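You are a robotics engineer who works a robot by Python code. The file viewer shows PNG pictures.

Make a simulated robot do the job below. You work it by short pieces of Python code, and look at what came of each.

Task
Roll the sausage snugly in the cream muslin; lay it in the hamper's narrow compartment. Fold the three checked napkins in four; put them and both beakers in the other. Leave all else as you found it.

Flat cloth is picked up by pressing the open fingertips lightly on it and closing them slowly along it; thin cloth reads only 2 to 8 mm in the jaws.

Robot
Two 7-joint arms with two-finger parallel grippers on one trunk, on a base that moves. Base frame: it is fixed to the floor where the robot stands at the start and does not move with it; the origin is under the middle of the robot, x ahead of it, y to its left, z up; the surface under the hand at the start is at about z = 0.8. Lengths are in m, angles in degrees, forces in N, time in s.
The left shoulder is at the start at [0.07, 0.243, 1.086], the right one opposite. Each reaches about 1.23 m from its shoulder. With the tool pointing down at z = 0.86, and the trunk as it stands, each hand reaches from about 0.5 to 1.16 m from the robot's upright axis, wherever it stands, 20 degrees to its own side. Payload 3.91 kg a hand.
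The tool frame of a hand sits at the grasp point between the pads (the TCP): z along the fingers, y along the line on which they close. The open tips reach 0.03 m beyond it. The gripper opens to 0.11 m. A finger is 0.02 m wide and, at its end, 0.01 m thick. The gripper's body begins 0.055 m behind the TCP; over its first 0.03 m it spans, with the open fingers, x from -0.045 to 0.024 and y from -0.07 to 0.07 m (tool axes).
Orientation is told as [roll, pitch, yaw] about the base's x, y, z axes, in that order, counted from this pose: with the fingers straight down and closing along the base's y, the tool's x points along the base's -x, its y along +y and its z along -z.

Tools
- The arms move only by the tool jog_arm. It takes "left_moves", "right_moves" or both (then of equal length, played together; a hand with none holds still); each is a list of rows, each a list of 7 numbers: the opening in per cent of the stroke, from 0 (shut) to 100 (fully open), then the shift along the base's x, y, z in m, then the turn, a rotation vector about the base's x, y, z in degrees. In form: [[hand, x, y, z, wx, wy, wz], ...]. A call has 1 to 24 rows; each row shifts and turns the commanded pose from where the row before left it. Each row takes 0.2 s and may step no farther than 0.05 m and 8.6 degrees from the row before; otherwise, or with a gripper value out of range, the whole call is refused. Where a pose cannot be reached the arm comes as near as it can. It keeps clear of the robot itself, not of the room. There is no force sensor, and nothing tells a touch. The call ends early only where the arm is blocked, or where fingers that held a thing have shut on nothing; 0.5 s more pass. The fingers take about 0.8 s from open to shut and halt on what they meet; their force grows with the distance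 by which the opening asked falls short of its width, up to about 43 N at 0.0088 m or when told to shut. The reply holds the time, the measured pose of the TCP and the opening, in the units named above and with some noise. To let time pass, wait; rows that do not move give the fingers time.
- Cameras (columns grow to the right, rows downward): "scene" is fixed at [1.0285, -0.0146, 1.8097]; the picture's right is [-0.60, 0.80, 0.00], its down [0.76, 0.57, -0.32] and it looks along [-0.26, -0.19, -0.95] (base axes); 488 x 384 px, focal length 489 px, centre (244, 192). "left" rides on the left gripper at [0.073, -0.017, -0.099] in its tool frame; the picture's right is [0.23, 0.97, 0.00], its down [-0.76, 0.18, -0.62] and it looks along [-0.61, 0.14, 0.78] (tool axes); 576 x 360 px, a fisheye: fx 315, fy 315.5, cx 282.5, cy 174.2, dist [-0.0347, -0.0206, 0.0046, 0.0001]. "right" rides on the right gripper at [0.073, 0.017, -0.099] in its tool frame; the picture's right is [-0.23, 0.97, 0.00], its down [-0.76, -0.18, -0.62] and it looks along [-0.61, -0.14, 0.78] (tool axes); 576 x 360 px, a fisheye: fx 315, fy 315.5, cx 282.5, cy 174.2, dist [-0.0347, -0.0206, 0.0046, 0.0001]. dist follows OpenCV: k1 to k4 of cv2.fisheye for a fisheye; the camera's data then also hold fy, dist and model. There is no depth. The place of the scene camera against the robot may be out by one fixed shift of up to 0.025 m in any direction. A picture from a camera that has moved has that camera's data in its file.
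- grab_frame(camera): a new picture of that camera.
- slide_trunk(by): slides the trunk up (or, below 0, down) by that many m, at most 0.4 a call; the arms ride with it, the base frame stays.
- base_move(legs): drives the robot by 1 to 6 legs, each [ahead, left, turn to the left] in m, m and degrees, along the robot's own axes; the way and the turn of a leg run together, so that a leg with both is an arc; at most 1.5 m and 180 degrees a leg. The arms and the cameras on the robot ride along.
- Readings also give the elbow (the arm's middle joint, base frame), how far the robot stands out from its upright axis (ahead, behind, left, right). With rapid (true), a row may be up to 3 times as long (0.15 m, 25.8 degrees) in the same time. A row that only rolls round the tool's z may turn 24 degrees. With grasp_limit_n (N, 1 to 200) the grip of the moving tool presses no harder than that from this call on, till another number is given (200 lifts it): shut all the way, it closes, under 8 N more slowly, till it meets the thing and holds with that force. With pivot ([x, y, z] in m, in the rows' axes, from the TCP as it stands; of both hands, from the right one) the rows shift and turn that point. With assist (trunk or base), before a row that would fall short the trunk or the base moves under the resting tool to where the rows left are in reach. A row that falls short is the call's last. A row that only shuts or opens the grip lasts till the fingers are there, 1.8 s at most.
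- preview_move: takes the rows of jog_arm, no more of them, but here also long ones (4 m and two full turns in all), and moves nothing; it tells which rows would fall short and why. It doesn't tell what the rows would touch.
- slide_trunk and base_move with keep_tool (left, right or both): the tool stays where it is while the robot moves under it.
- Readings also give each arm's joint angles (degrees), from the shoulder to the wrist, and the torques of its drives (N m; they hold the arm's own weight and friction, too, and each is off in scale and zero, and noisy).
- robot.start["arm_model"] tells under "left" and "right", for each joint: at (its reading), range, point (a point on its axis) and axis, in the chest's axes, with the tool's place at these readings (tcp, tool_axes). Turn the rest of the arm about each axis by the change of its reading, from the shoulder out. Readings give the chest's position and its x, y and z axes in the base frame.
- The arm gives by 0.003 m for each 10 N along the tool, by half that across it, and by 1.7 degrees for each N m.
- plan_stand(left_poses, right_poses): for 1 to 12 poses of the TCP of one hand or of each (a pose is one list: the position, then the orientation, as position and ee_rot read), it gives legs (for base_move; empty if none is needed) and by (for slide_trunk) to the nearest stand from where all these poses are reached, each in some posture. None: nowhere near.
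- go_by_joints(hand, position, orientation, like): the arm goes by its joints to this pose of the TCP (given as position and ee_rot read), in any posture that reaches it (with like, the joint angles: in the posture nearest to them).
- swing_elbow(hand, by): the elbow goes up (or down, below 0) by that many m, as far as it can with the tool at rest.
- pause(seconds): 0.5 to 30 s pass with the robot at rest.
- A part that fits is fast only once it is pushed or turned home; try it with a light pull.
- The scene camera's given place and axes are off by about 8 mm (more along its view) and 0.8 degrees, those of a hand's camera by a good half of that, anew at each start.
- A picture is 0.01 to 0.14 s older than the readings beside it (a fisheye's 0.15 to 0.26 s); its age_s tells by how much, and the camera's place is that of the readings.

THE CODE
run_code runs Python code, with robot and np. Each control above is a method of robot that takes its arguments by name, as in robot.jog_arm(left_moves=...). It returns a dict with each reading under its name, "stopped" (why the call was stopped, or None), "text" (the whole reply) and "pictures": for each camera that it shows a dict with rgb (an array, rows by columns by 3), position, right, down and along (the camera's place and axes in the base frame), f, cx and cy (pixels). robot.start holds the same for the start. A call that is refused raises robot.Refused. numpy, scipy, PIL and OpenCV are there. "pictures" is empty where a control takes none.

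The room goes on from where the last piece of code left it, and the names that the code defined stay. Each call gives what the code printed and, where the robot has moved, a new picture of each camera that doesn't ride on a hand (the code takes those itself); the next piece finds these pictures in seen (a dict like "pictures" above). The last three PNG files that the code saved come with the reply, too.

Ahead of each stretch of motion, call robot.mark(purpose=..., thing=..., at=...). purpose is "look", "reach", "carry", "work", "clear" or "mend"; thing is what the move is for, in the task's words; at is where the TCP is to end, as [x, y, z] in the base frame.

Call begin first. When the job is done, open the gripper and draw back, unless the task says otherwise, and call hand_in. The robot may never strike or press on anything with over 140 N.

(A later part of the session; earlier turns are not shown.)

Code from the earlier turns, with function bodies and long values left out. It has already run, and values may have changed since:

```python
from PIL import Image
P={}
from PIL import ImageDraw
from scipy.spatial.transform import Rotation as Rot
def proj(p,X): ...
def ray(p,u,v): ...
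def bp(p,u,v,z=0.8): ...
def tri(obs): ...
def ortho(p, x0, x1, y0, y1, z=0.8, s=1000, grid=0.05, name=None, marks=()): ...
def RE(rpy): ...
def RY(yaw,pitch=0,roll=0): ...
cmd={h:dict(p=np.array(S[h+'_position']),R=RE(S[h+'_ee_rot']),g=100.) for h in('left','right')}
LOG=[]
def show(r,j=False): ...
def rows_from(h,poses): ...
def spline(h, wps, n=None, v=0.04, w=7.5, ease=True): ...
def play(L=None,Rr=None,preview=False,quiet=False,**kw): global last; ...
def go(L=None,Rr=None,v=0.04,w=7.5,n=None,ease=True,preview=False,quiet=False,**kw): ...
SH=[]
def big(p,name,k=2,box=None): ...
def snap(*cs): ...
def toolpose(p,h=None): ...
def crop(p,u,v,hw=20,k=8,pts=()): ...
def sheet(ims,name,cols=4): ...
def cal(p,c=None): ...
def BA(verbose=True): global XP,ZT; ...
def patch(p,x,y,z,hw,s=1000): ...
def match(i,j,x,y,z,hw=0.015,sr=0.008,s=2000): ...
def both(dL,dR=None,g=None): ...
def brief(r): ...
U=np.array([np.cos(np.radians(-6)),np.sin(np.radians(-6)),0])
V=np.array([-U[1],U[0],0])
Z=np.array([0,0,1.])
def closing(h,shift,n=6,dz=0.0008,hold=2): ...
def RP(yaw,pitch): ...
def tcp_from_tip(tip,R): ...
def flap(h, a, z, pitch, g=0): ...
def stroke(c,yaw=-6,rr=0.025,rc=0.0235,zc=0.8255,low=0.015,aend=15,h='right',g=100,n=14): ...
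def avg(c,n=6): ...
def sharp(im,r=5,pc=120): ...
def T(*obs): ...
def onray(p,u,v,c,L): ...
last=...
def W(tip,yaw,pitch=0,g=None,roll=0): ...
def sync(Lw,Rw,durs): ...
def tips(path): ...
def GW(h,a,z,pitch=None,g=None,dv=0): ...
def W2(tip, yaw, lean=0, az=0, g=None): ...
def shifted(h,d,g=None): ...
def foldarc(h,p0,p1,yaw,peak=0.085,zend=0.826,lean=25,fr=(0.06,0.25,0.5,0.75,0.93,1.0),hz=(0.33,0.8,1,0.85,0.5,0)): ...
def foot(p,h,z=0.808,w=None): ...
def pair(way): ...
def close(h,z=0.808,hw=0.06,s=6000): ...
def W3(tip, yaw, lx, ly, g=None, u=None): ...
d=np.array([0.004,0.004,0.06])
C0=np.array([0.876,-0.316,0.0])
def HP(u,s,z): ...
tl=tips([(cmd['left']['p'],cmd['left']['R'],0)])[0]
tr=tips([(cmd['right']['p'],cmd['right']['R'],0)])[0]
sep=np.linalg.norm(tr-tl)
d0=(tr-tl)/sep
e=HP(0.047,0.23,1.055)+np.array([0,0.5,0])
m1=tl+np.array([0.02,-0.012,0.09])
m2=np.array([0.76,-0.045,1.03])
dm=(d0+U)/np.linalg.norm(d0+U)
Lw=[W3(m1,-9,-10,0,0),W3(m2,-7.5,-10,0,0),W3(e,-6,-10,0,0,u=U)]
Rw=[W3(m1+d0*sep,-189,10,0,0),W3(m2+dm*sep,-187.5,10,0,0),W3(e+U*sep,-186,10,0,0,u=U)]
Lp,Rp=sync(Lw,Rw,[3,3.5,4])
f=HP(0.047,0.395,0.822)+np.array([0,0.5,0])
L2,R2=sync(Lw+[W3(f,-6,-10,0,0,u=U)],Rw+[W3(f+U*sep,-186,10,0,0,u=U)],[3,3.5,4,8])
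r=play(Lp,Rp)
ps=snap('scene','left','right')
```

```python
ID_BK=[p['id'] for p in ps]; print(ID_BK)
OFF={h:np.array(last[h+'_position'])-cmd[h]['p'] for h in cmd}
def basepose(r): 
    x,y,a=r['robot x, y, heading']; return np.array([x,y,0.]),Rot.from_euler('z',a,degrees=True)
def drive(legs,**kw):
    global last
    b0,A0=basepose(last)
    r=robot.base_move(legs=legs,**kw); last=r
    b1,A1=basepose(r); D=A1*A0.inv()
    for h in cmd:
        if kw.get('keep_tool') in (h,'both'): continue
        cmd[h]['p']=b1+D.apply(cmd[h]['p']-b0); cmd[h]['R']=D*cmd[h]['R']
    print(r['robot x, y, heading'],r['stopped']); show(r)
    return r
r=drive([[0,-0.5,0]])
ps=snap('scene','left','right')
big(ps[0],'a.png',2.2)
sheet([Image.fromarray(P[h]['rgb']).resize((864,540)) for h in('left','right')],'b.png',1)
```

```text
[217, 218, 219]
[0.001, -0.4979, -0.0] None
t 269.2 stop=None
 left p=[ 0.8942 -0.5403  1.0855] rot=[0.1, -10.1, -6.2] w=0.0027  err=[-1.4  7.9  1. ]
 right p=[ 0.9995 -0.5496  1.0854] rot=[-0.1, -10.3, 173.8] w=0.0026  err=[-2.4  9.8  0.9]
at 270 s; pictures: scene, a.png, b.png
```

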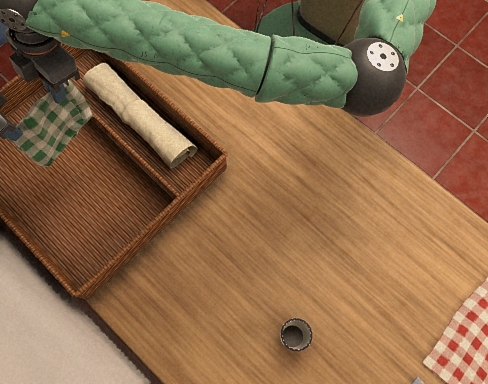

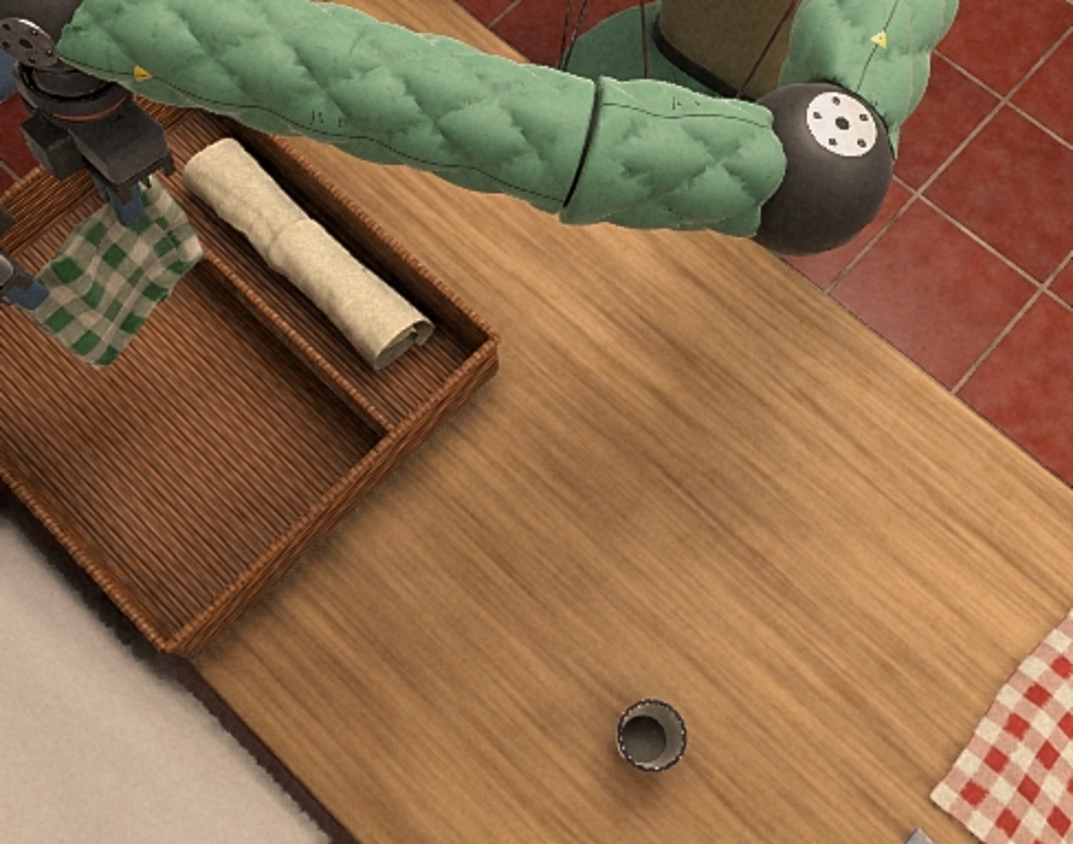

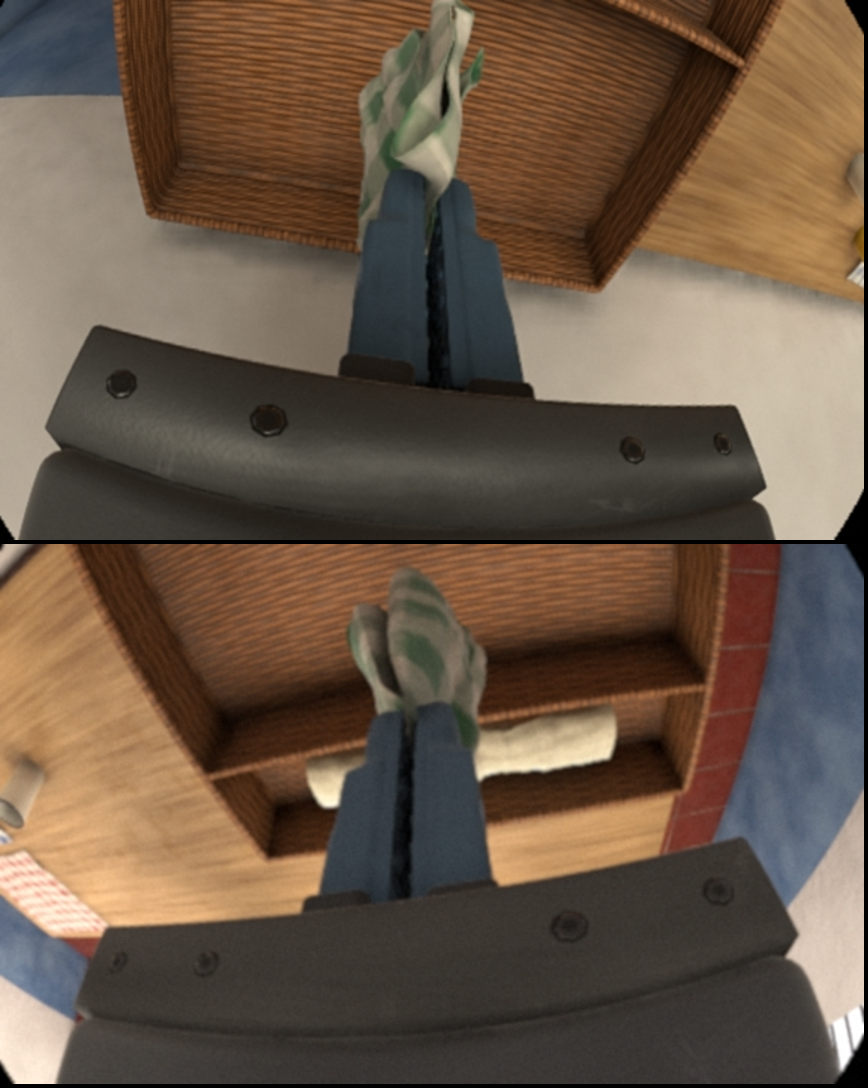

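```python
def overlay(p,lines,k=1.5,pts=()):
    q=cal(p); im=Image.fromarray(p['rgb']).resize((int(p['rgb'].shape[1]*k),int(p['rgb'].shape[0]*k)),Image.BICUBIC); d=ImageDraw.Draw(im)
    for a,b in lines:
        X=np.linspace(a,b,30); uv=(proj(q,X)+.5)*k
        for w in uv:
            if w[0]>-100: d.ellipse([w[0]-1,w[1]-1,w[0]+1,w[1]+1],fill=(0,255,255))
    for X in pts:
        w=(proj(q,X)+.5)*k; d.ellipse([w[0]-3,w[1]-3,w[0]+3,w[1]+3],outline=(255,0,255))
    return im
def boxlines():
    L=[]
    for z in(0.806,0.886):
        c=[HP(0,0,z),HP(0.264,0,z),HP(0.264,0.44,z),HP(0,0.44,z)]
        L+=[(c[i],c[(i+1)%4]) for i in range(4)]
    return L
sheet([overlay(P['left'],boxlines(),2),overlay(P['right'],boxlines(),2)],'b.png',1)
for h in('left','right'):
    print(h,SH[ID_BK[1 if h=='left' else 2]]['position'],P[h]['position'],P[h]['position']-SH[ID_BK[1 if h=='left' else 2]]['position'])
print(last['chest position'],last['chest axes'],last['left_joint angles'])
q=cal(P['scene']); 
ortho(q,0.8,1.1,-0.75,-0.4,z=0.95,s=2500,name='a.png')
```

```text
left [ 0.8035 -0.0552  1.1703] [ 0.8041 -0.5465  1.1703] [ 0.0006 -0.4913  0.    ]
right [ 1.086  -0.0837  1.1705] [ 1.0858 -0.5745  1.1699] [-0.0002 -0.4908 -0.0006]
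[0.0142, -0.493, 1.0844] [[0.9999, 0.0012, -0.0126], [-0.0012, 1.0, 0.0003], [0.0126, -0.0003, 0.9999]] [98.4, 17.5, -80.7, 79.1, 86.6, -97.1, 55.0]
at 270 s; pictures: b.png, a.png
```

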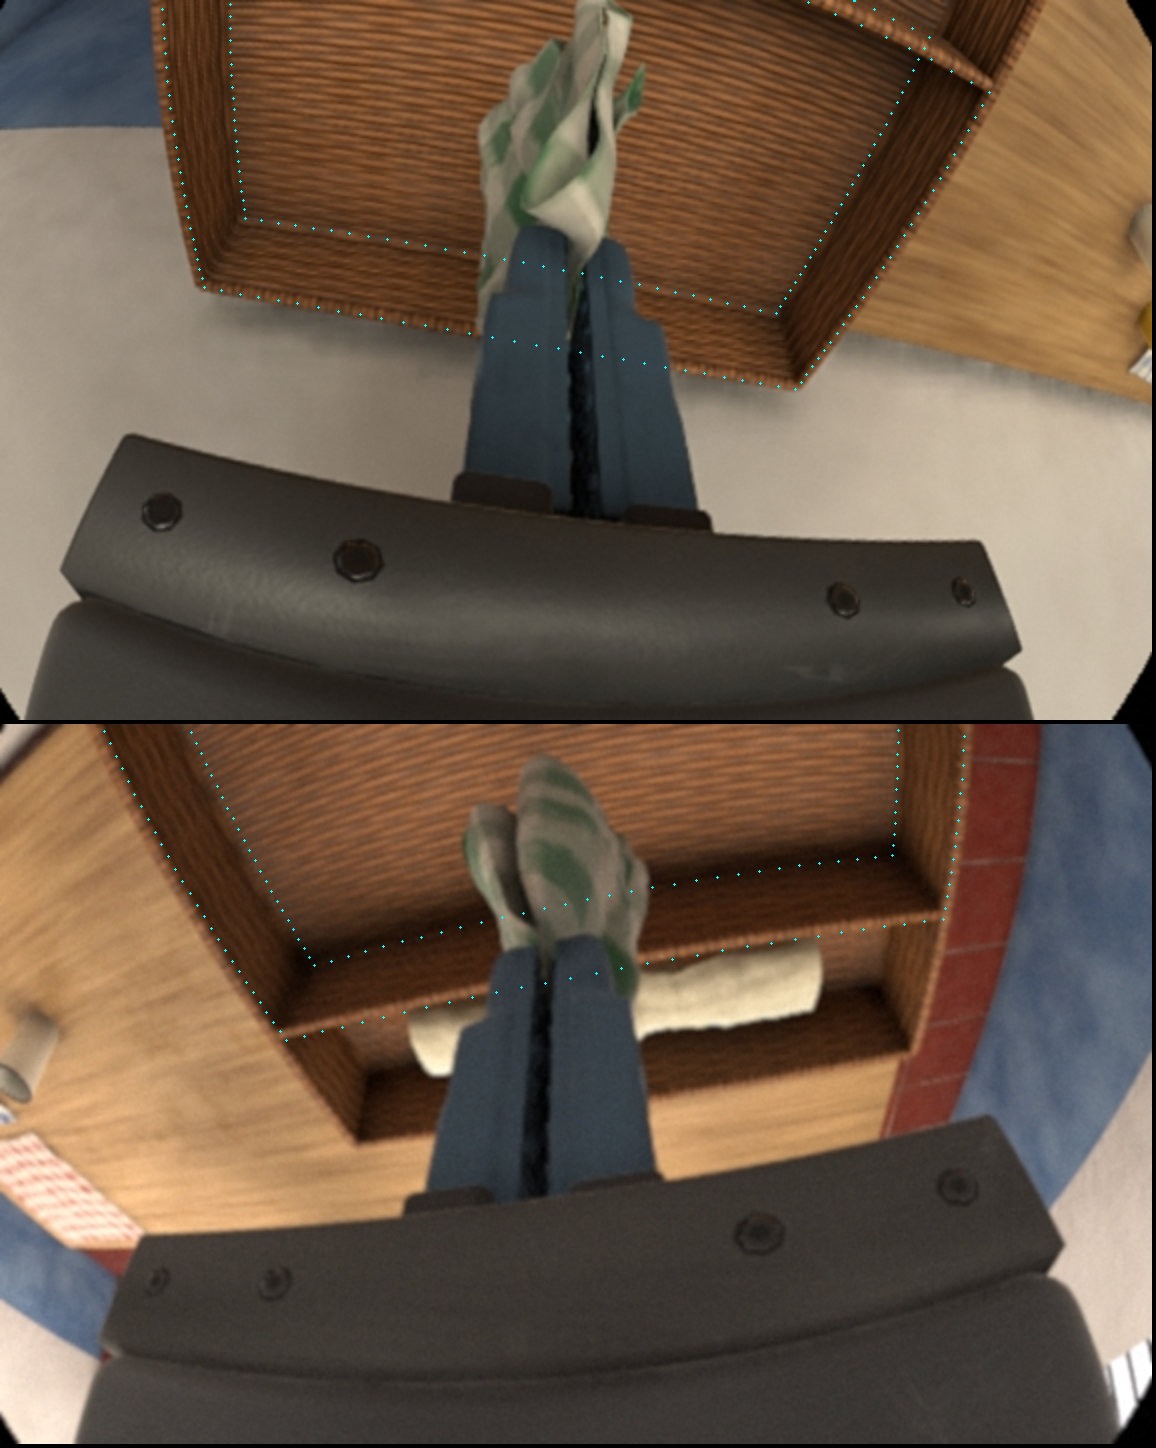

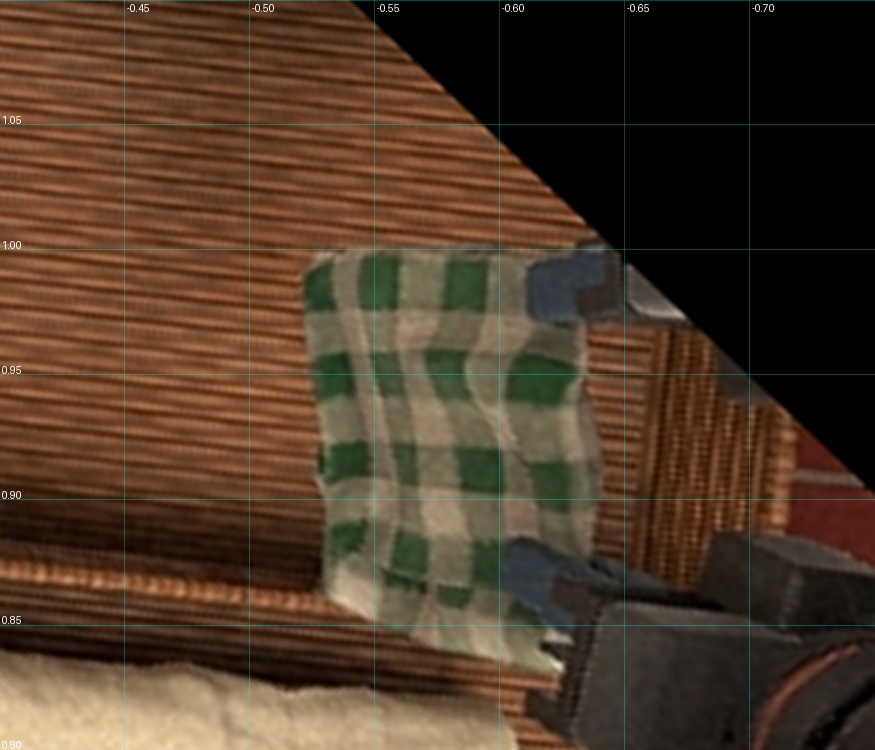

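```python
def resync(r=None):
    r=r or last
    for h in cmd: cmd[h]['p']=np.array(r[h+'_position'])-OFF[h]
resync()
robot.mark(purpose='carry',thing='folded green checked napkin',at=list(HP(0.052,0.395,0.852)))
pts=[(0.228,0.965),(0.262,0.918),(0.33,0.862),(0.392,0.824)]
Lw=[W3(HP(0.052,s,z),-6,-10,0,0,u=U) for s,z in pts]
Rw=[W3(HP(0.052+sep,s,z),-186,10,0,0,u=U) for s,z in pts]
Lp,Rp=sync(Lw,Rw,[3,2.2,3.5,3.5])
r=play(Lp,Rp); show(r,True)
ps=snap('scene','left','right')
big(ps[0],'a.png',4,(0,0,240,240))
sheet([Image.fromarray(P[h]['rgb']).resize((864,540)) for h in('left','right')],'b.png',1)
```

```text
t 273.6 stop=None
 left p=[ 0.881  -0.7106  0.8548] rot=[0.1, -10.1, -6.2] w=0.0027  err=[-0.6  0.1  1.3]
 right p=[ 0.9851 -0.72    0.8551] rot=[-0.1, -10.2, 173.9] w=0.0026  err=[-2.8  1.9  1.6]
t 273.6 stop=None
 left p=[ 0.881  -0.7106  0.8548] rot=[0.1, -10.1, -6.2] w=0.0027  err=[-0.6  0.1  1.3]
   q=[86.5, 3.1, -88.2, 71.0, 76.6, -85.3, 61.9] tq=[59.97, -2.47, 32.09, -0.9, -0.23, 0.3, 0.57] el=[0.611, -0.257, 1.053]
 right p=[ 0.9851 -0.72    0.8551] rot=[-0.1, -10.2, 173.9] w=0.0026  err=[-2.8  1.9  1.6]
   q=[100.2, 25.9, -115.2, 60.7, -65.7, 84.5, 35.9] tq=[54.83, -2.29, 15.01, -5.8, 0.06, 0.17, -0.2] el=[0.567, -0.94, 1.158]
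at 274 s; pictures: scene, a.png, b.png
```

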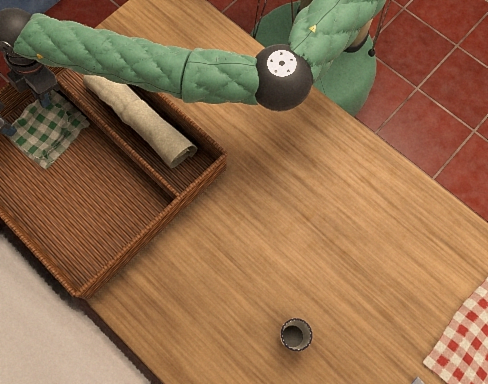

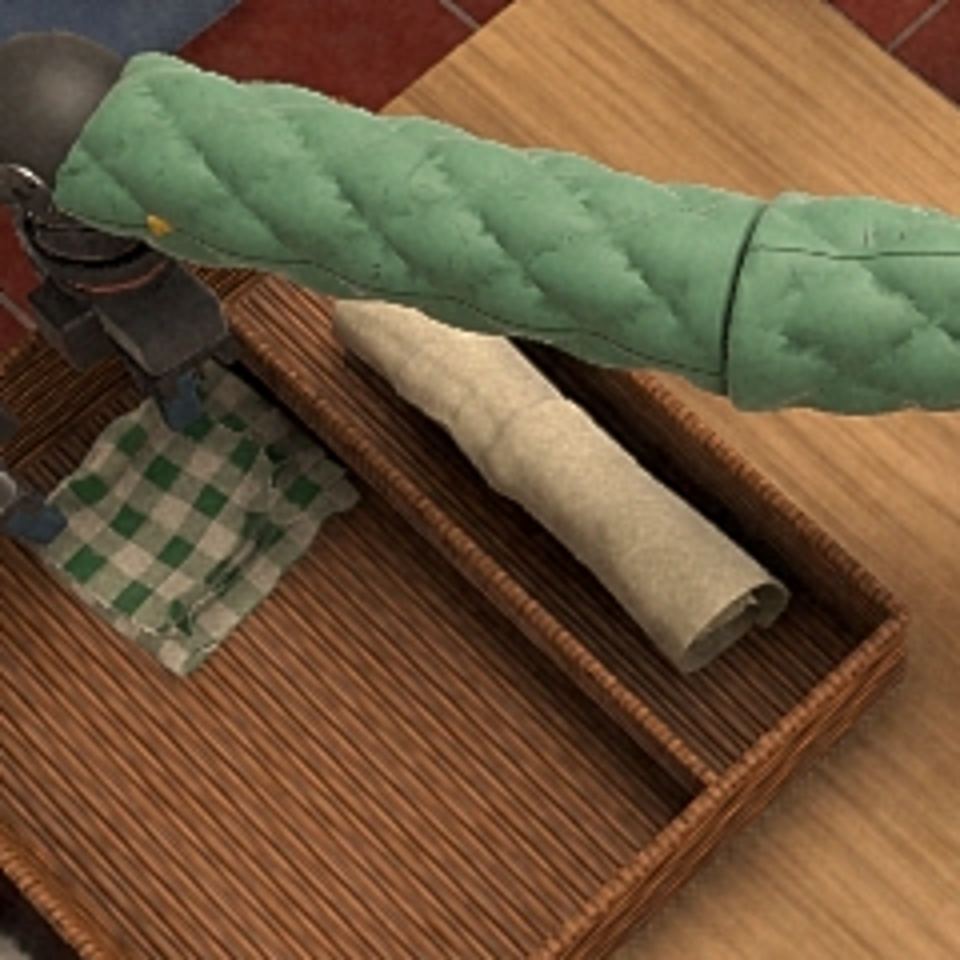

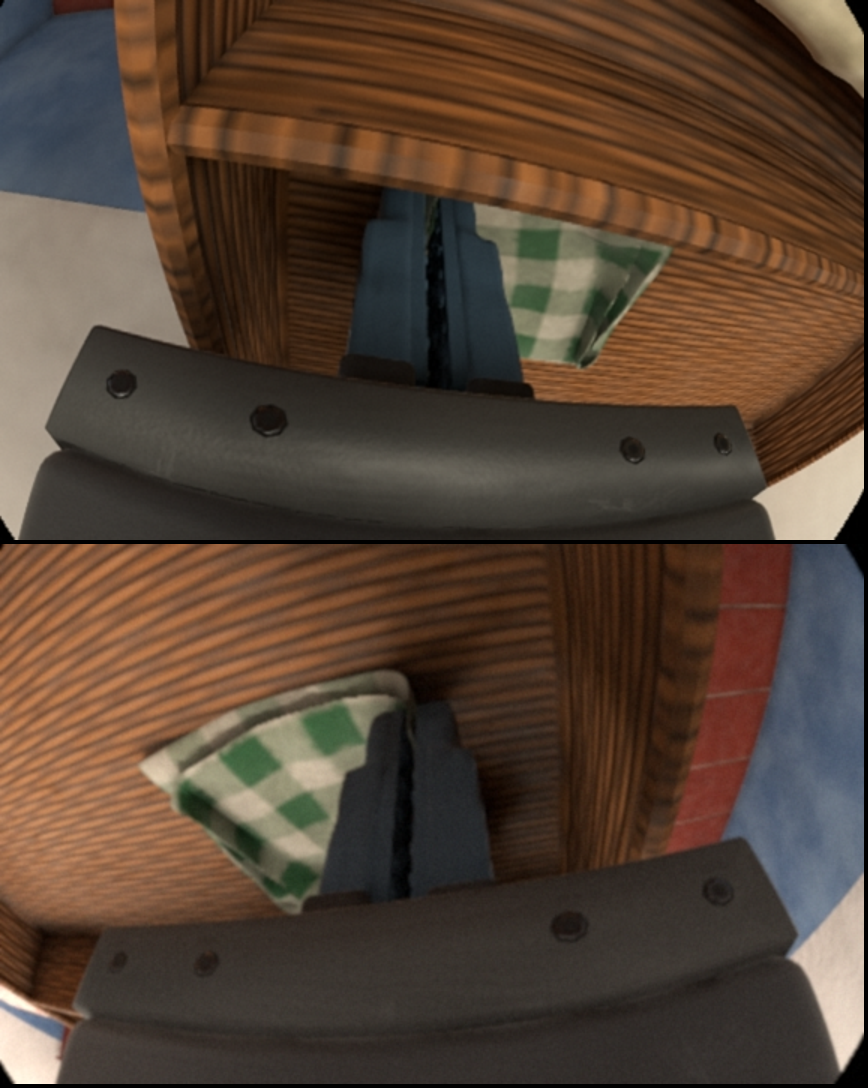

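```python
for i,(c,r_) in list(enumerate(LOG))[-32:]:
    s='%d t=%.0f'%(i,r_['t'])
    for h in('left','right'):
        t=c[h]['p']-c[h]['R'].apply([0,0,0.03]); up=c[h]['R'].apply([0,0,1]); xa=c[h]['R'].apply([1,0,0])
        s+=' | %s yaw%.0f lean(%.0f,%.0f) g%.0f w%.1f'%(np.round(t,3),np.degrees(np.arctan2(xa[1],xa[0])),np.degrees(np.arcsin(up[0])),np.degrees(np.arcsin(up[1])),c[h]['g'],r_[h+'_grip_width']*1000)
    print(s)
a=ortho(cal(SH[ID_BK[2]]),0.45,1.3,0.1,0.7,z=0.8,s=1000); b=ortho(cal(SH[ID_BK[1]]),0.45,1.3,0.1,0.7,z=0.8,s=1000)
sheet([a,b],'a.png',2)
```

```text
74 t=188 | [0.8   0.066 0.96 ] yaw-96 lean(0,0) g0 w2.2 | [ 0.773 -0.188  0.96 ] yaw-96 lean(0,0) g0 w8.0
75 t=192 | [0.601 0.09  0.822] yaw-96 lean(-25,3) g0 w2.2 | [ 0.574 -0.169  0.822] yaw-96 lean(-25,3) g0 w8.2
76 t=193 | [0.601 0.09  0.822] yaw-96 lean(-25,3) g20 w22.3 | [ 0.574 -0.169  0.822] yaw-96 lean(-25,3) g24 w26.2
77 t=197 | [0.645 0.085 0.86 ] yaw-96 lean(0,0) g44 w48.3 | [ 0.6  -0.27  0.91] yaw-30 lean(0,0) g40 w44.7
78 t=198 | [0.648 0.08  0.798] yaw-96 lean(0,0) g42 w45.2 | [ 0.6  -0.27  0.91] yaw-30 lean(0,0) g40 w44.7
79 t=201 | [0.648 0.08  0.799] yaw-96 lean(0,0) g0 w2.0 | [ 0.6  -0.27  0.91] yaw-30 lean(0,0) g40 w44.7
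80 t=203 | [ 0.634 -0.04   0.886] yaw-96 lean(-1,-13) g0 w1.9 | [ 0.6  -0.27  0.91] yaw-30 lean(0,0) g40 w44.7
81 t=206 | [0.648 0.088 0.818] yaw-96 lean(1,14) g0 w1.9 | [ 0.6  -0.27  0.91] yaw-30 lean(0,0) g40 w44.7
82 t=207 | [0.648 0.088 0.818] yaw-96 lean(1,14) g30 w33.0 | [ 0.6  -0.27  0.91] yaw-30 lean(0,0) g40 w44.7
83 t=210 | [0.648 0.095 0.865] yaw-6 lean(0,0) g52 w58.0 | [ 0.6  -0.37  0.91] yaw-6 lean(0,0) g45 w47.8
84 t=214 | [0.7   0.078 0.842] yaw-92 lean(0,0) g31 w35.9 | [ 0.649 -0.172  0.845] yaw-115 lean(0,0) g30 w32.6
85 t=215 | [0.703 0.078 0.798] yaw-92 lean(0,0) g31 w35.9 | [ 0.65  -0.174  0.798] yaw-115 lean(0,0) g30 w32.6
86 t=222 | [0.703 0.078 0.798] yaw-92 lean(0,0) g0 w1.7 | [ 0.65  -0.174  0.798] yaw-115 lean(0,0) g0 w7.3
87 t=225 | [0.8   0.067 1.105] yaw-96 lean(0,0) g0 w1.7 | [ 0.773 -0.189  1.105] yaw-96 lean(0,0) g0 w7.1
88 t=229 | [0.615 0.087 1.105] yaw-96 lean(0,0) g0 w1.7 | [ 0.588 -0.171  1.105] yaw-96 lean(0,0) g0 w7.1
89 t=233 | [0.829 0.065 0.93 ] yaw-96 lean(0,0) g0 w1.7 | [ 0.802 -0.193  0.93 ] yaw-96 lean(0,0) g0 w7.1
90 t=236 | [0.677 0.086 0.821] yaw-97 lean(-30,4) g0 w1.7 | [ 0.641 -0.167  0.821] yaw-97 lean(-30,4) g0 w7.5
91 t=238 | [0.697 0.083 0.821] yaw-97 lean(-30,4) g0 w1.7 | [ 0.658 -0.169  0.821] yaw-97 lean(-30,4) g0 w7.5
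92 t=239 | [0.697 0.083 0.821] yaw-97 lean(-30,4) g22 w23.6 | [ 0.658 -0.169  0.821] yaw-97 lean(-30,4) g26 w28.4
93 t=241 | [0.613 0.085 0.871] yaw-92 lean(-15,1) g30 w31.6 | [ 0.588 -0.171  0.871] yaw-100 lean(-15,3) g30 w32.5
94 t=244 | [ 0.622 -0.16   0.845] yaw-9 lean(-10,2) g33 w34.7 | [ 0.722 -0.175  0.848] yaw171 lean(10,-2) g34 w38.4
95 t=246 | [ 0.628 -0.162  0.8  ] yaw-9 lean(-10,2) g33 w34.7 | [ 0.721 -0.178  0.8  ] yaw171 lean(10,-2) g34 w38.4
96 t=248 | [ 0.63  -0.146  0.8  ] yaw-9 lean(-10,2) g0 w1.9 | [ 0.724 -0.161  0.8  ] yaw171 lean(10,-2) g0 w2.7
97 t=250 | [ 0.638 -0.096  0.872] yaw-8 lean(-9,7) g0 w1.9 | [ 0.731 -0.111  0.872] yaw170 lean(11,4) g0 w2.7
98 t=253 | [0.658 0.053 0.826] yaw-3 lean(-6,29) g0 w2.0 | [0.75  0.04  0.826] yaw168 lean(14,25) g0 w2.6
99 t=253 | [0.658 0.053 0.826] yaw-3 lean(-6,29) g22 w24.0 | [0.75  0.04  0.826] yaw168 lean(14,25) g22 w24.7
100 t=257 | [ 0.64  -0.02   0.875] yaw-8 lean(-10,2) g45 w47.9 | [ 0.742 -0.033  0.875] yaw172 lean(10,-2) g45 w50.7
101 t=258 | [ 0.65  -0.02   0.802] yaw-10 lean(-11,-2) g43 w47.9 | [ 0.745 -0.036  0.802] yaw172 lean(9,-5) g39 w43.7
102 t=260 | [0.654 0.003 0.8  ] yaw-10 lean(-11,-2) g0 w7.3 | [ 0.748 -0.015  0.8  ] yaw172 lean(9,-5) g0 w9.5
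103 t=262 | [0.658 0.007 0.86 ] yaw-9 lean(-10,-0) g0 w2.7 | [ 0.752 -0.011  0.86 ] yaw171 lean(10,-4) g0 w2.6
104 t=265 | [ 0.899 -0.05   1.055] yaw-6 lean(-10,1) g0 w2.7 | [ 0.995 -0.06   1.055] yaw174 lean(10,-1) g0 w2.6
105 t=274 | [ 0.887 -0.711  0.824] yaw-6 lean(-10,1) g0 w2.7 | [ 0.983 -0.721  0.824] yaw174 lean(10,-1) g0 w2.6
at 274 s; pictures: a.png
```

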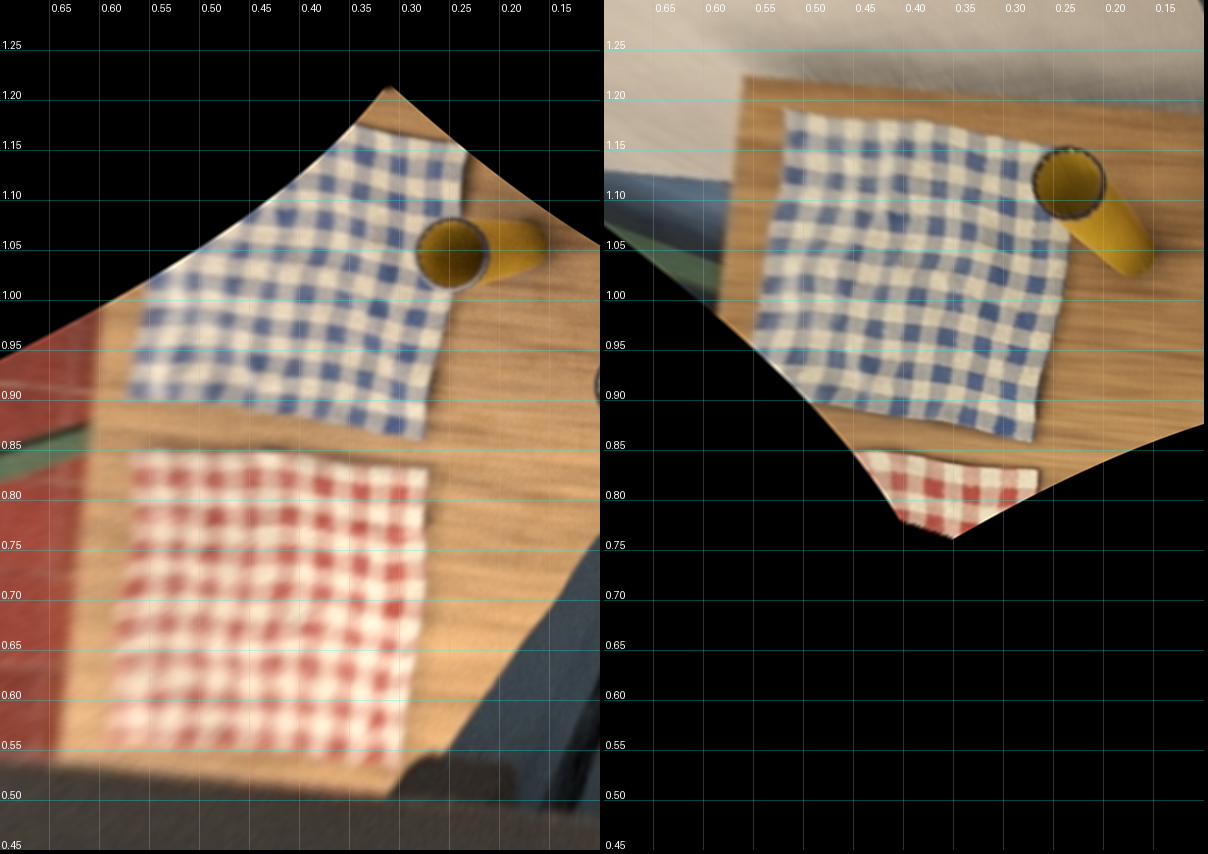

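```python
cands=[]
for p in SH:
    if p['cam']=='scene': continue
    uv=proj(cal(p),np.array([[0.6,1.05,0.7],[0.5,0.9,1.0]]))
    ok=(uv[:,0]>0)&(uv[:,0]<576)&(uv[:,1]>0)&(uv[:,1]<250)
    if ok.any(): cands.append((p['id'],p['cam'],np.round(p['position'],2),uv.round()[:,:].tolist()))
for c in cands: print(c)
```

```text
(219, 'right', array([ 1.09, -0.08,  1.17]), [[40.0, 231.0], [58.0, 314.0]])
(222, 'right', array([ 1.09, -0.57,  1.17]), [[2.0, 241.0], [11.0, 305.0]])
at 274 s; pictures: none, as the robot has not moved
```

```python
ims=[]
for i,box in[(219,(0,120,160,320)),(222,(0,160,160,360)),(218,(416,0,576,200))]:
    p=SH[i]; im=Image.fromarray(p['rgb']).crop(box).resize((640,800),Image.BICUBIC); ims.append(im)
sheet(ims,'a.png',3)
# earlier left-camera pictures which look to the left
c2=[]
for p in SH:
    if p['cam']=='scene': continue
    uv=proj(cal(p),np.array([0.9,1.1,0.6]))
    if 0<uv[0]<576 and 0<uv[1]<290: c2.append((p['id'],p['cam'],np.round(p['position'],2).tolist(),uv.round().tolist()))
print(c2)
```

```text
[(1, 'left', [0.75, 0.23, 1.1], [563.0, 158.0]), (73, 'right', [0.67, -0.24, 1.37], [180.0, 280.0]), (76, 'right', [0.67, -0.24, 1.37], [180.0, 280.0])]
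at 274 s; pictures: a.png
```

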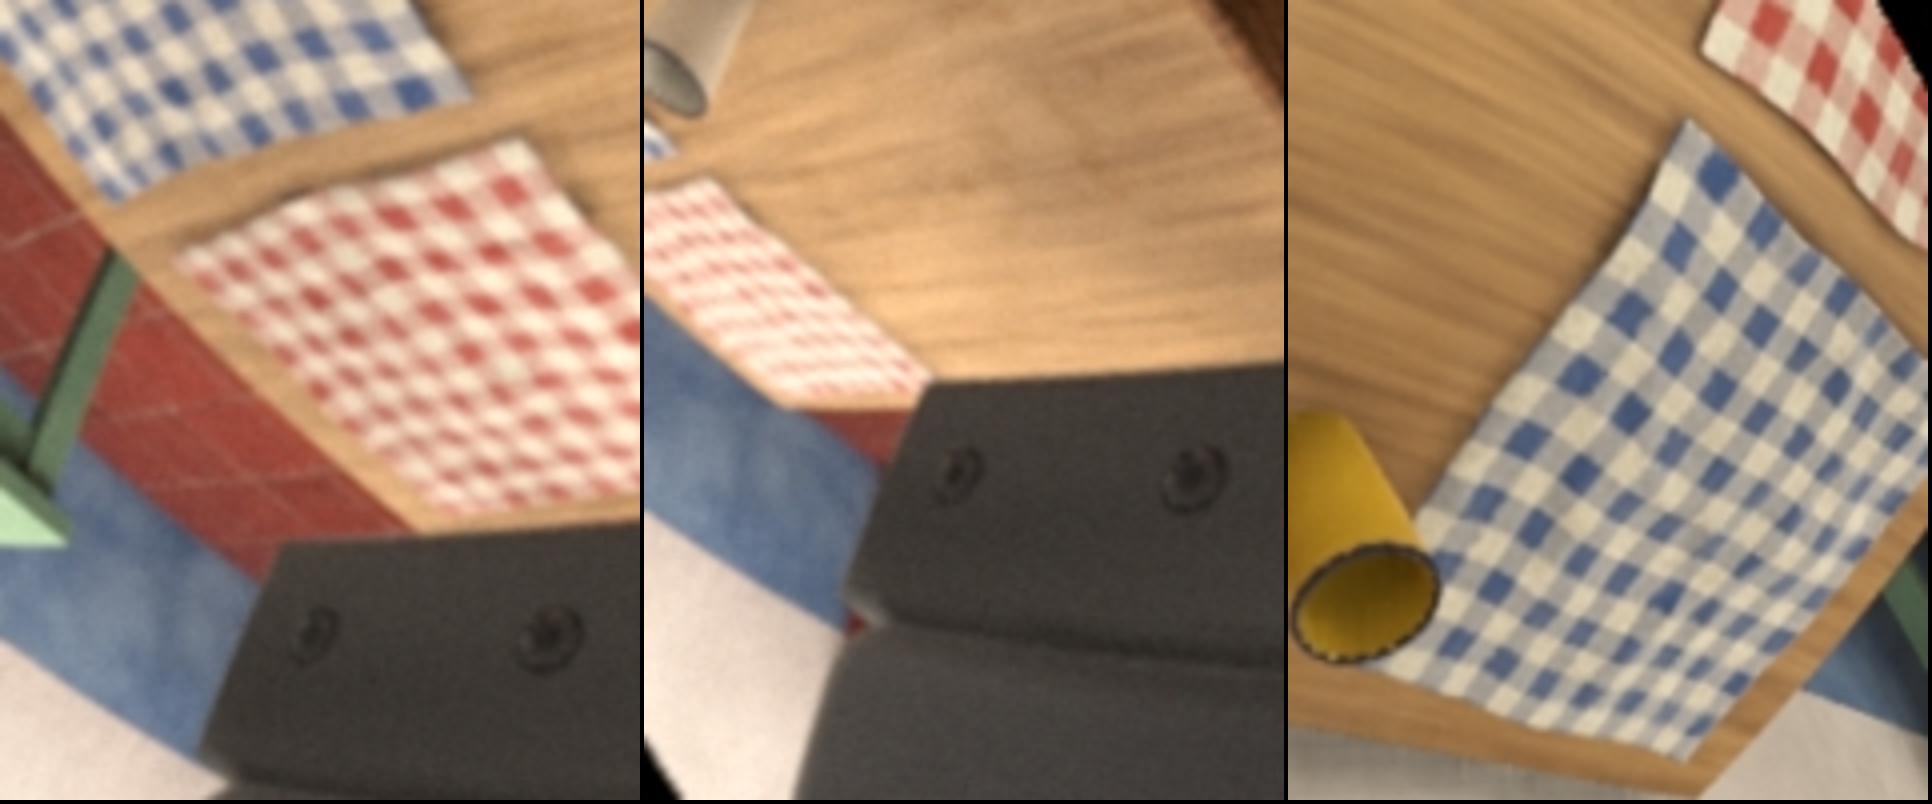

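```python
sheet([Image.fromarray(SH[i]['rgb']).resize((1152,720),Image.BICUBIC) for i in(1,73)],'a.png',1)
q=cal(SH[219])
for z in(0.45,0.6,0.75,0.9): print(z,bp(q,17,255,z))
print('wall foot',bp(q,0,212,0),bp(q,66,265,0))
```

```text
0.45 [0.1426 2.4592 0.45  ]
0.6 [0.3386 1.9305 0.6   ]
0.75 [0.5346 1.4019 0.75  ]
0.9 [0.7306 0.8732 0.9   ]
wall foot [0.2869 3.0975 0.    ] [-0.7804  3.1256  0.    ]
at 274 s; pictures: a.png
```

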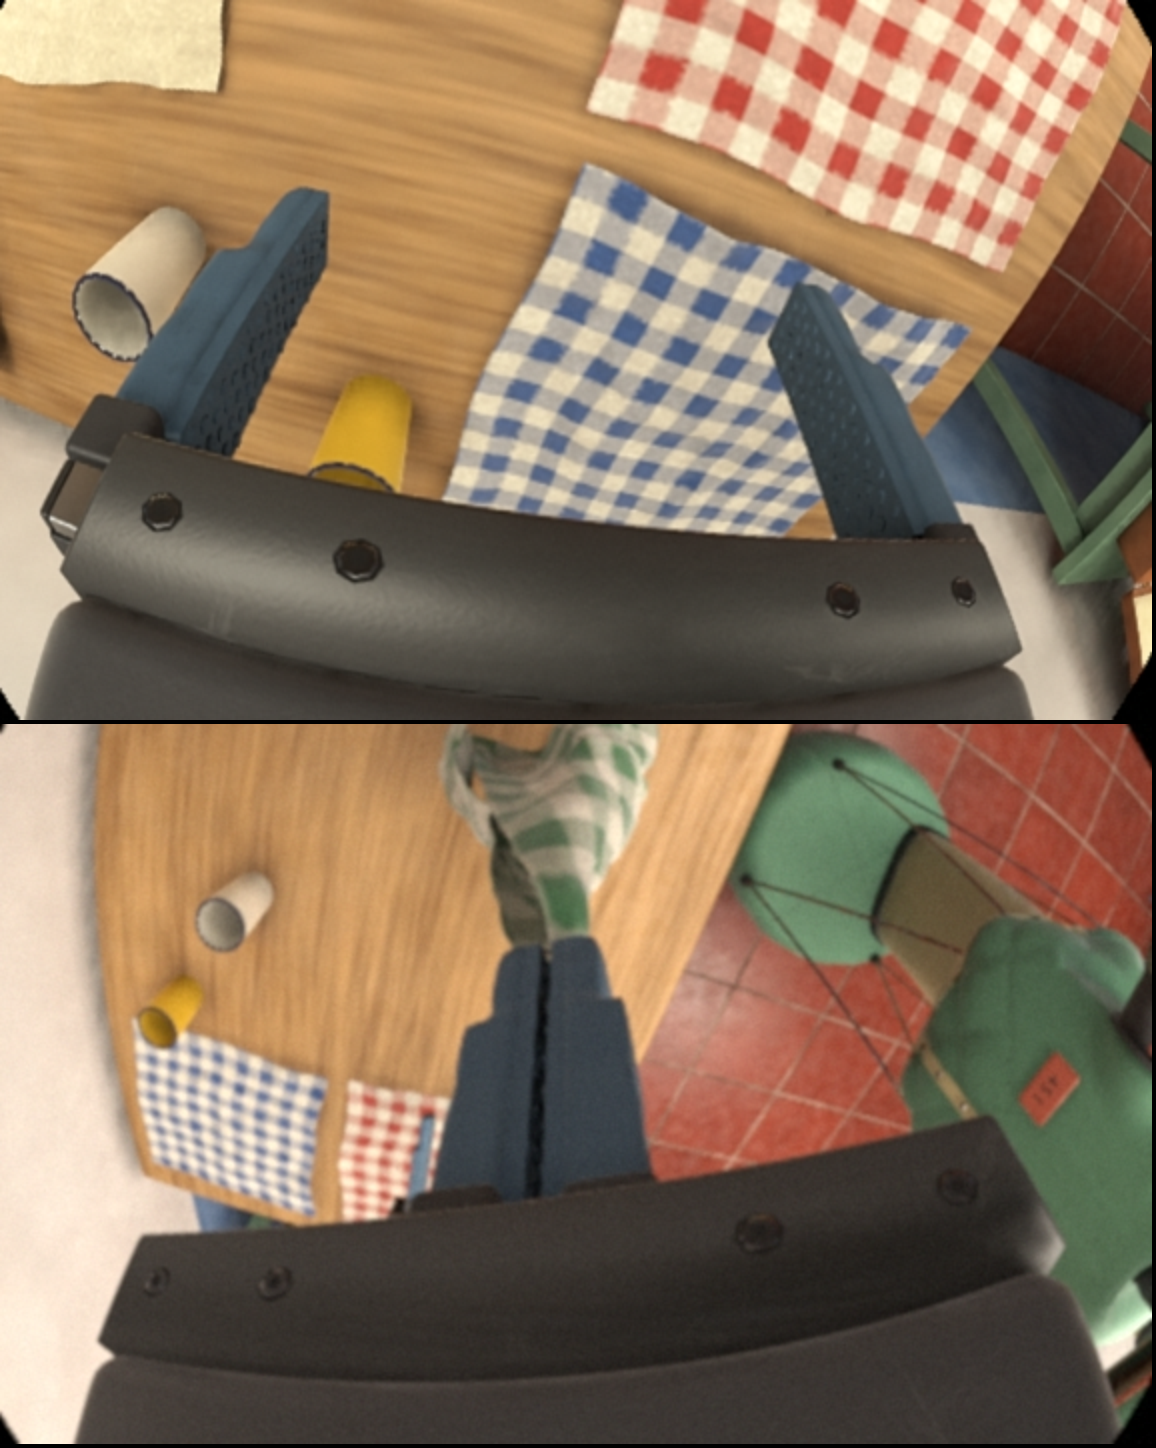

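```python
q1=cal(SH[1])
for z in(0.6,0.7,0.75,0.8,0.85,0.9): print(z,bp(q1,527,292,z),bp(q1,575,243,z),bp(q,17,256,z),bp(q,0,236,z))
print('walls',bp(q1,500,175,0),bp(q1,572,207,0))
print(bp(q1,562,298,0.85),bp(q1,572,340,0.85))
```

```text
0.6 [1.626  1.7497 0.6   ] [1.2405 1.7759 0.6   ] [0.3281 1.9524 0.6   ] [0.5435 1.8216 0.6   ]
0.7 [1.4496 1.4443 0.7   ] [1.1416 1.4653 0.7   ] [0.4606 1.5962 0.7   ] [0.6383 1.4882 0.7   ]
0.75 [1.3614 1.2916 0.75  ] [1.0921 1.31   0.75  ] [0.5269 1.418  0.75  ] [0.6857 1.3215 0.75  ]
0.8 [1.2732 1.139  0.8   ] [1.0427 1.1547 0.8   ] [0.5931 1.2399 0.8   ] [0.7331 1.1548 0.8   ]
0.85 [1.1849 0.9863 0.85  ] [0.9932 0.9993 0.85  ] [0.6594 1.0618 0.85  ] [0.7805 0.9881 0.85  ]
0.9 [1.0967 0.8336 0.9   ] [0.9438 0.844  0.9   ] [0.7256 0.8836 0.9   ] [0.8279 0.8214 0.9   ]
walls [1.3441 1.6126 0.    ] [1.4201 2.8289 0.    ]
[1.2903 1.428  0.85  ] [3.217  5.5006 0.85  ]
at 274 s; pictures: none, as the robot has not moved
```

```python
robot.mark(purpose='clear',thing='folded green checked napkin',at=list(HP(0.052,0.40,0.96)))
Lp=[shifted('left',-V*0.004,11),shifted('left',-V*0.008,22),shifted('left',-V*0.008,22),shifted('left',-V*0.008,22)]
Rp=[shifted('right',-V*0.004,11),shifted('right',-V*0.008,22),shifted('right',-V*0.008,22),shifted('right',-V*0.008,22)]
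pts=[(0.408,0.830),(0.410,0.85),(0.40,0.89),(0.385,0.925)]
Lp+=[W3(HP(0.052,s,z),-6,-10,0,24,u=U) for s,z in pts]
Rp+=[W3(HP(0.052+sep,s,z),-186,10,0,24,u=U) for s,z in pts]
r=play(Lp,Rp)
ps=snap('scene','left','right')
big(ps[0],'a.png',4,(0,0,240,240))
sheet([Image.fromarray(P[h]['rgb']).resize((864,540)) for h in('left','right')],'b.png',1)
```

```text
t 276.3 stop=None
 left p=[ 0.8809 -0.702   0.9575] rot=[0.3, -10.0, -6.2] w=0.0267  err=[-1.4  1.8  3. ]
 right p=[ 0.985  -0.711   0.9577] rot=[-0.2, -10.3, 173.9] w=0.0247  err=[-3.6  4.   3.2]
at 276 s; pictures: scene, a.png, b.png
```

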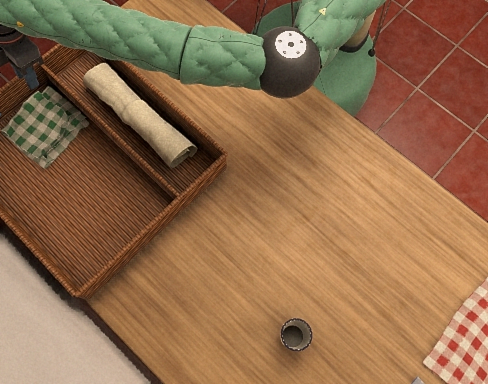

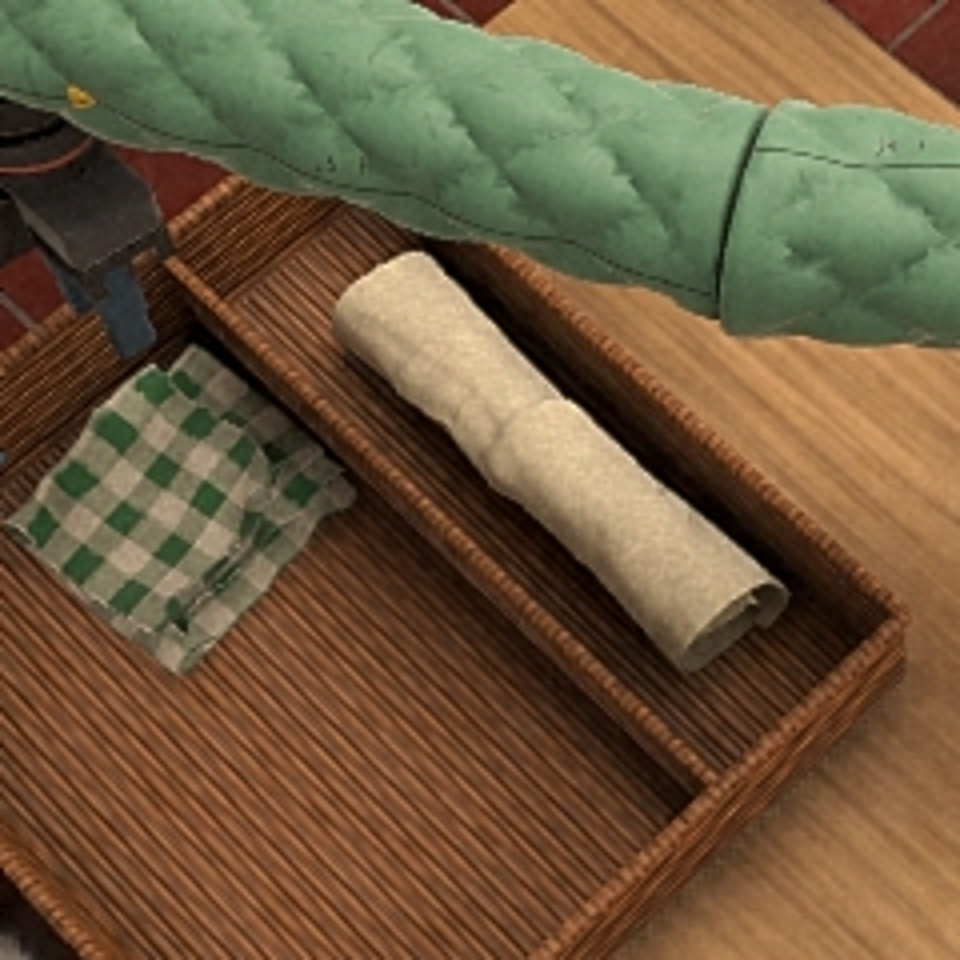

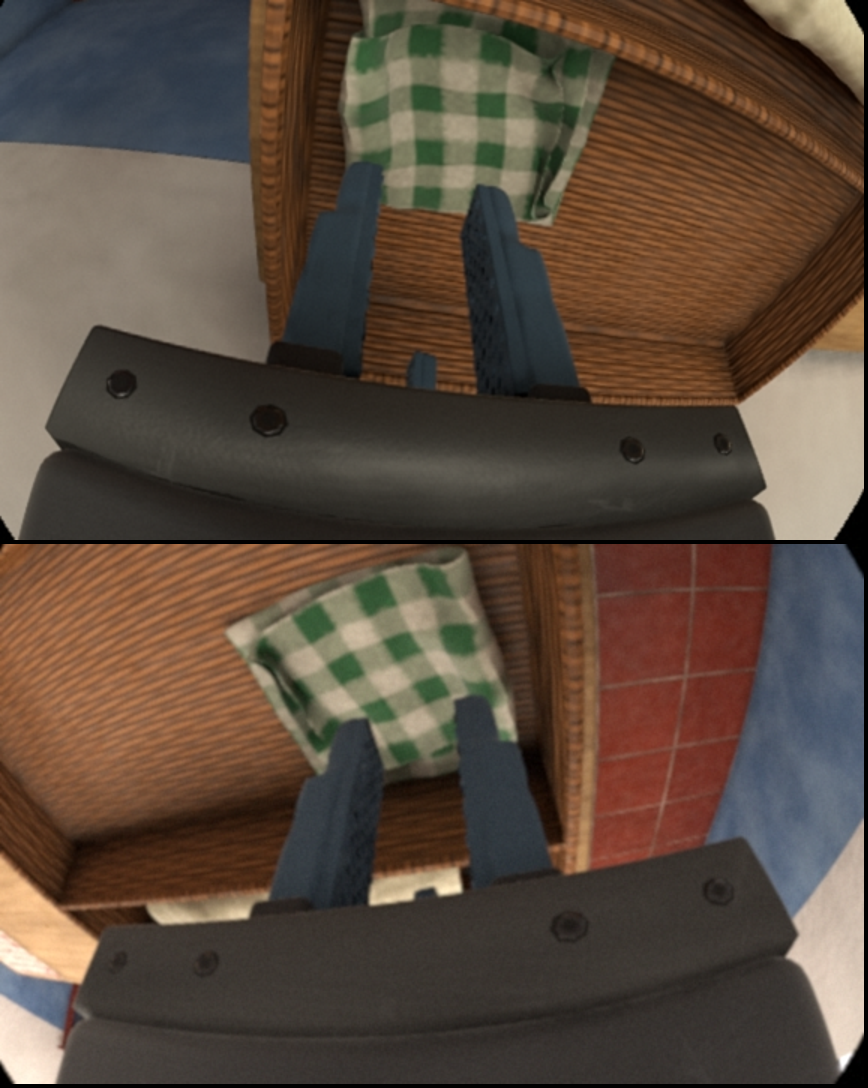

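```python
pa=avg('scene',5); pl=avg('left',4); pr=avg('right',4)
sheet([sharp(ortho(cal(p),0.80,1.06,-0.78,-0.52,z=0.812,s=2400,grid=0.02)) for p in(pa,pl,pr)],'a.png',3)
B_LEFT=np.array([-0.03,0.40,0]); bnow=np.array([0.002,-0.493,0]); dB=B_LEFT-bnow
RNR=np.array([0.535,0.295,0]); RNL=np.array([0.555,0.592,0])
tR=RNR+0.012*U+0.0105*V+Z*0.885; tL=RNL+0.012*U-0.0105*V+Z*0.885
Lw=[W3([0.84,-0.60,0.955],-25,-8,0,28,u=U),W3([0.70,-0.42,0.945],-65,-3,0,31,u=U),W3(tL-dB,-96,0,0,31,u=U)]
Rw=[W3([0.945,-0.69,0.96],-168,7,0,28,u=U),W3([0.75,-0.63,0.955],-127,3,0,31,u=U),W3(tR-dB,-96,0,0,31,u=U)]
Lp,Rp=sync(Lw,Rw,[3.2,5.6,5])
for h,pp in(('left',Lp),('right',Rp)):
    rr=np.array(rows_from(h,pp)); print(h,len(rr),np.linalg.norm(rr[:,1:4],axis=1).max(),np.linalg.norm(rr[:,4:],axis=1).max())
print(np.round(np.linalg.norm(tips(Lp)-tips(Rp),axis=1),3))
r=play(Lp,Rp,preview=True)
```

```text
left 15 0.043114232608046844 7.222344215984613
right 15 0.042533117669634184 7.381440758059336
[0.102 0.115 0.128 0.144 0.158 0.172 0.185 0.199 0.213 0.226 0.239 0.252 0.264 0.272 0.277]
every row is in reach
at 276 s; pictures: scene, a.png
```

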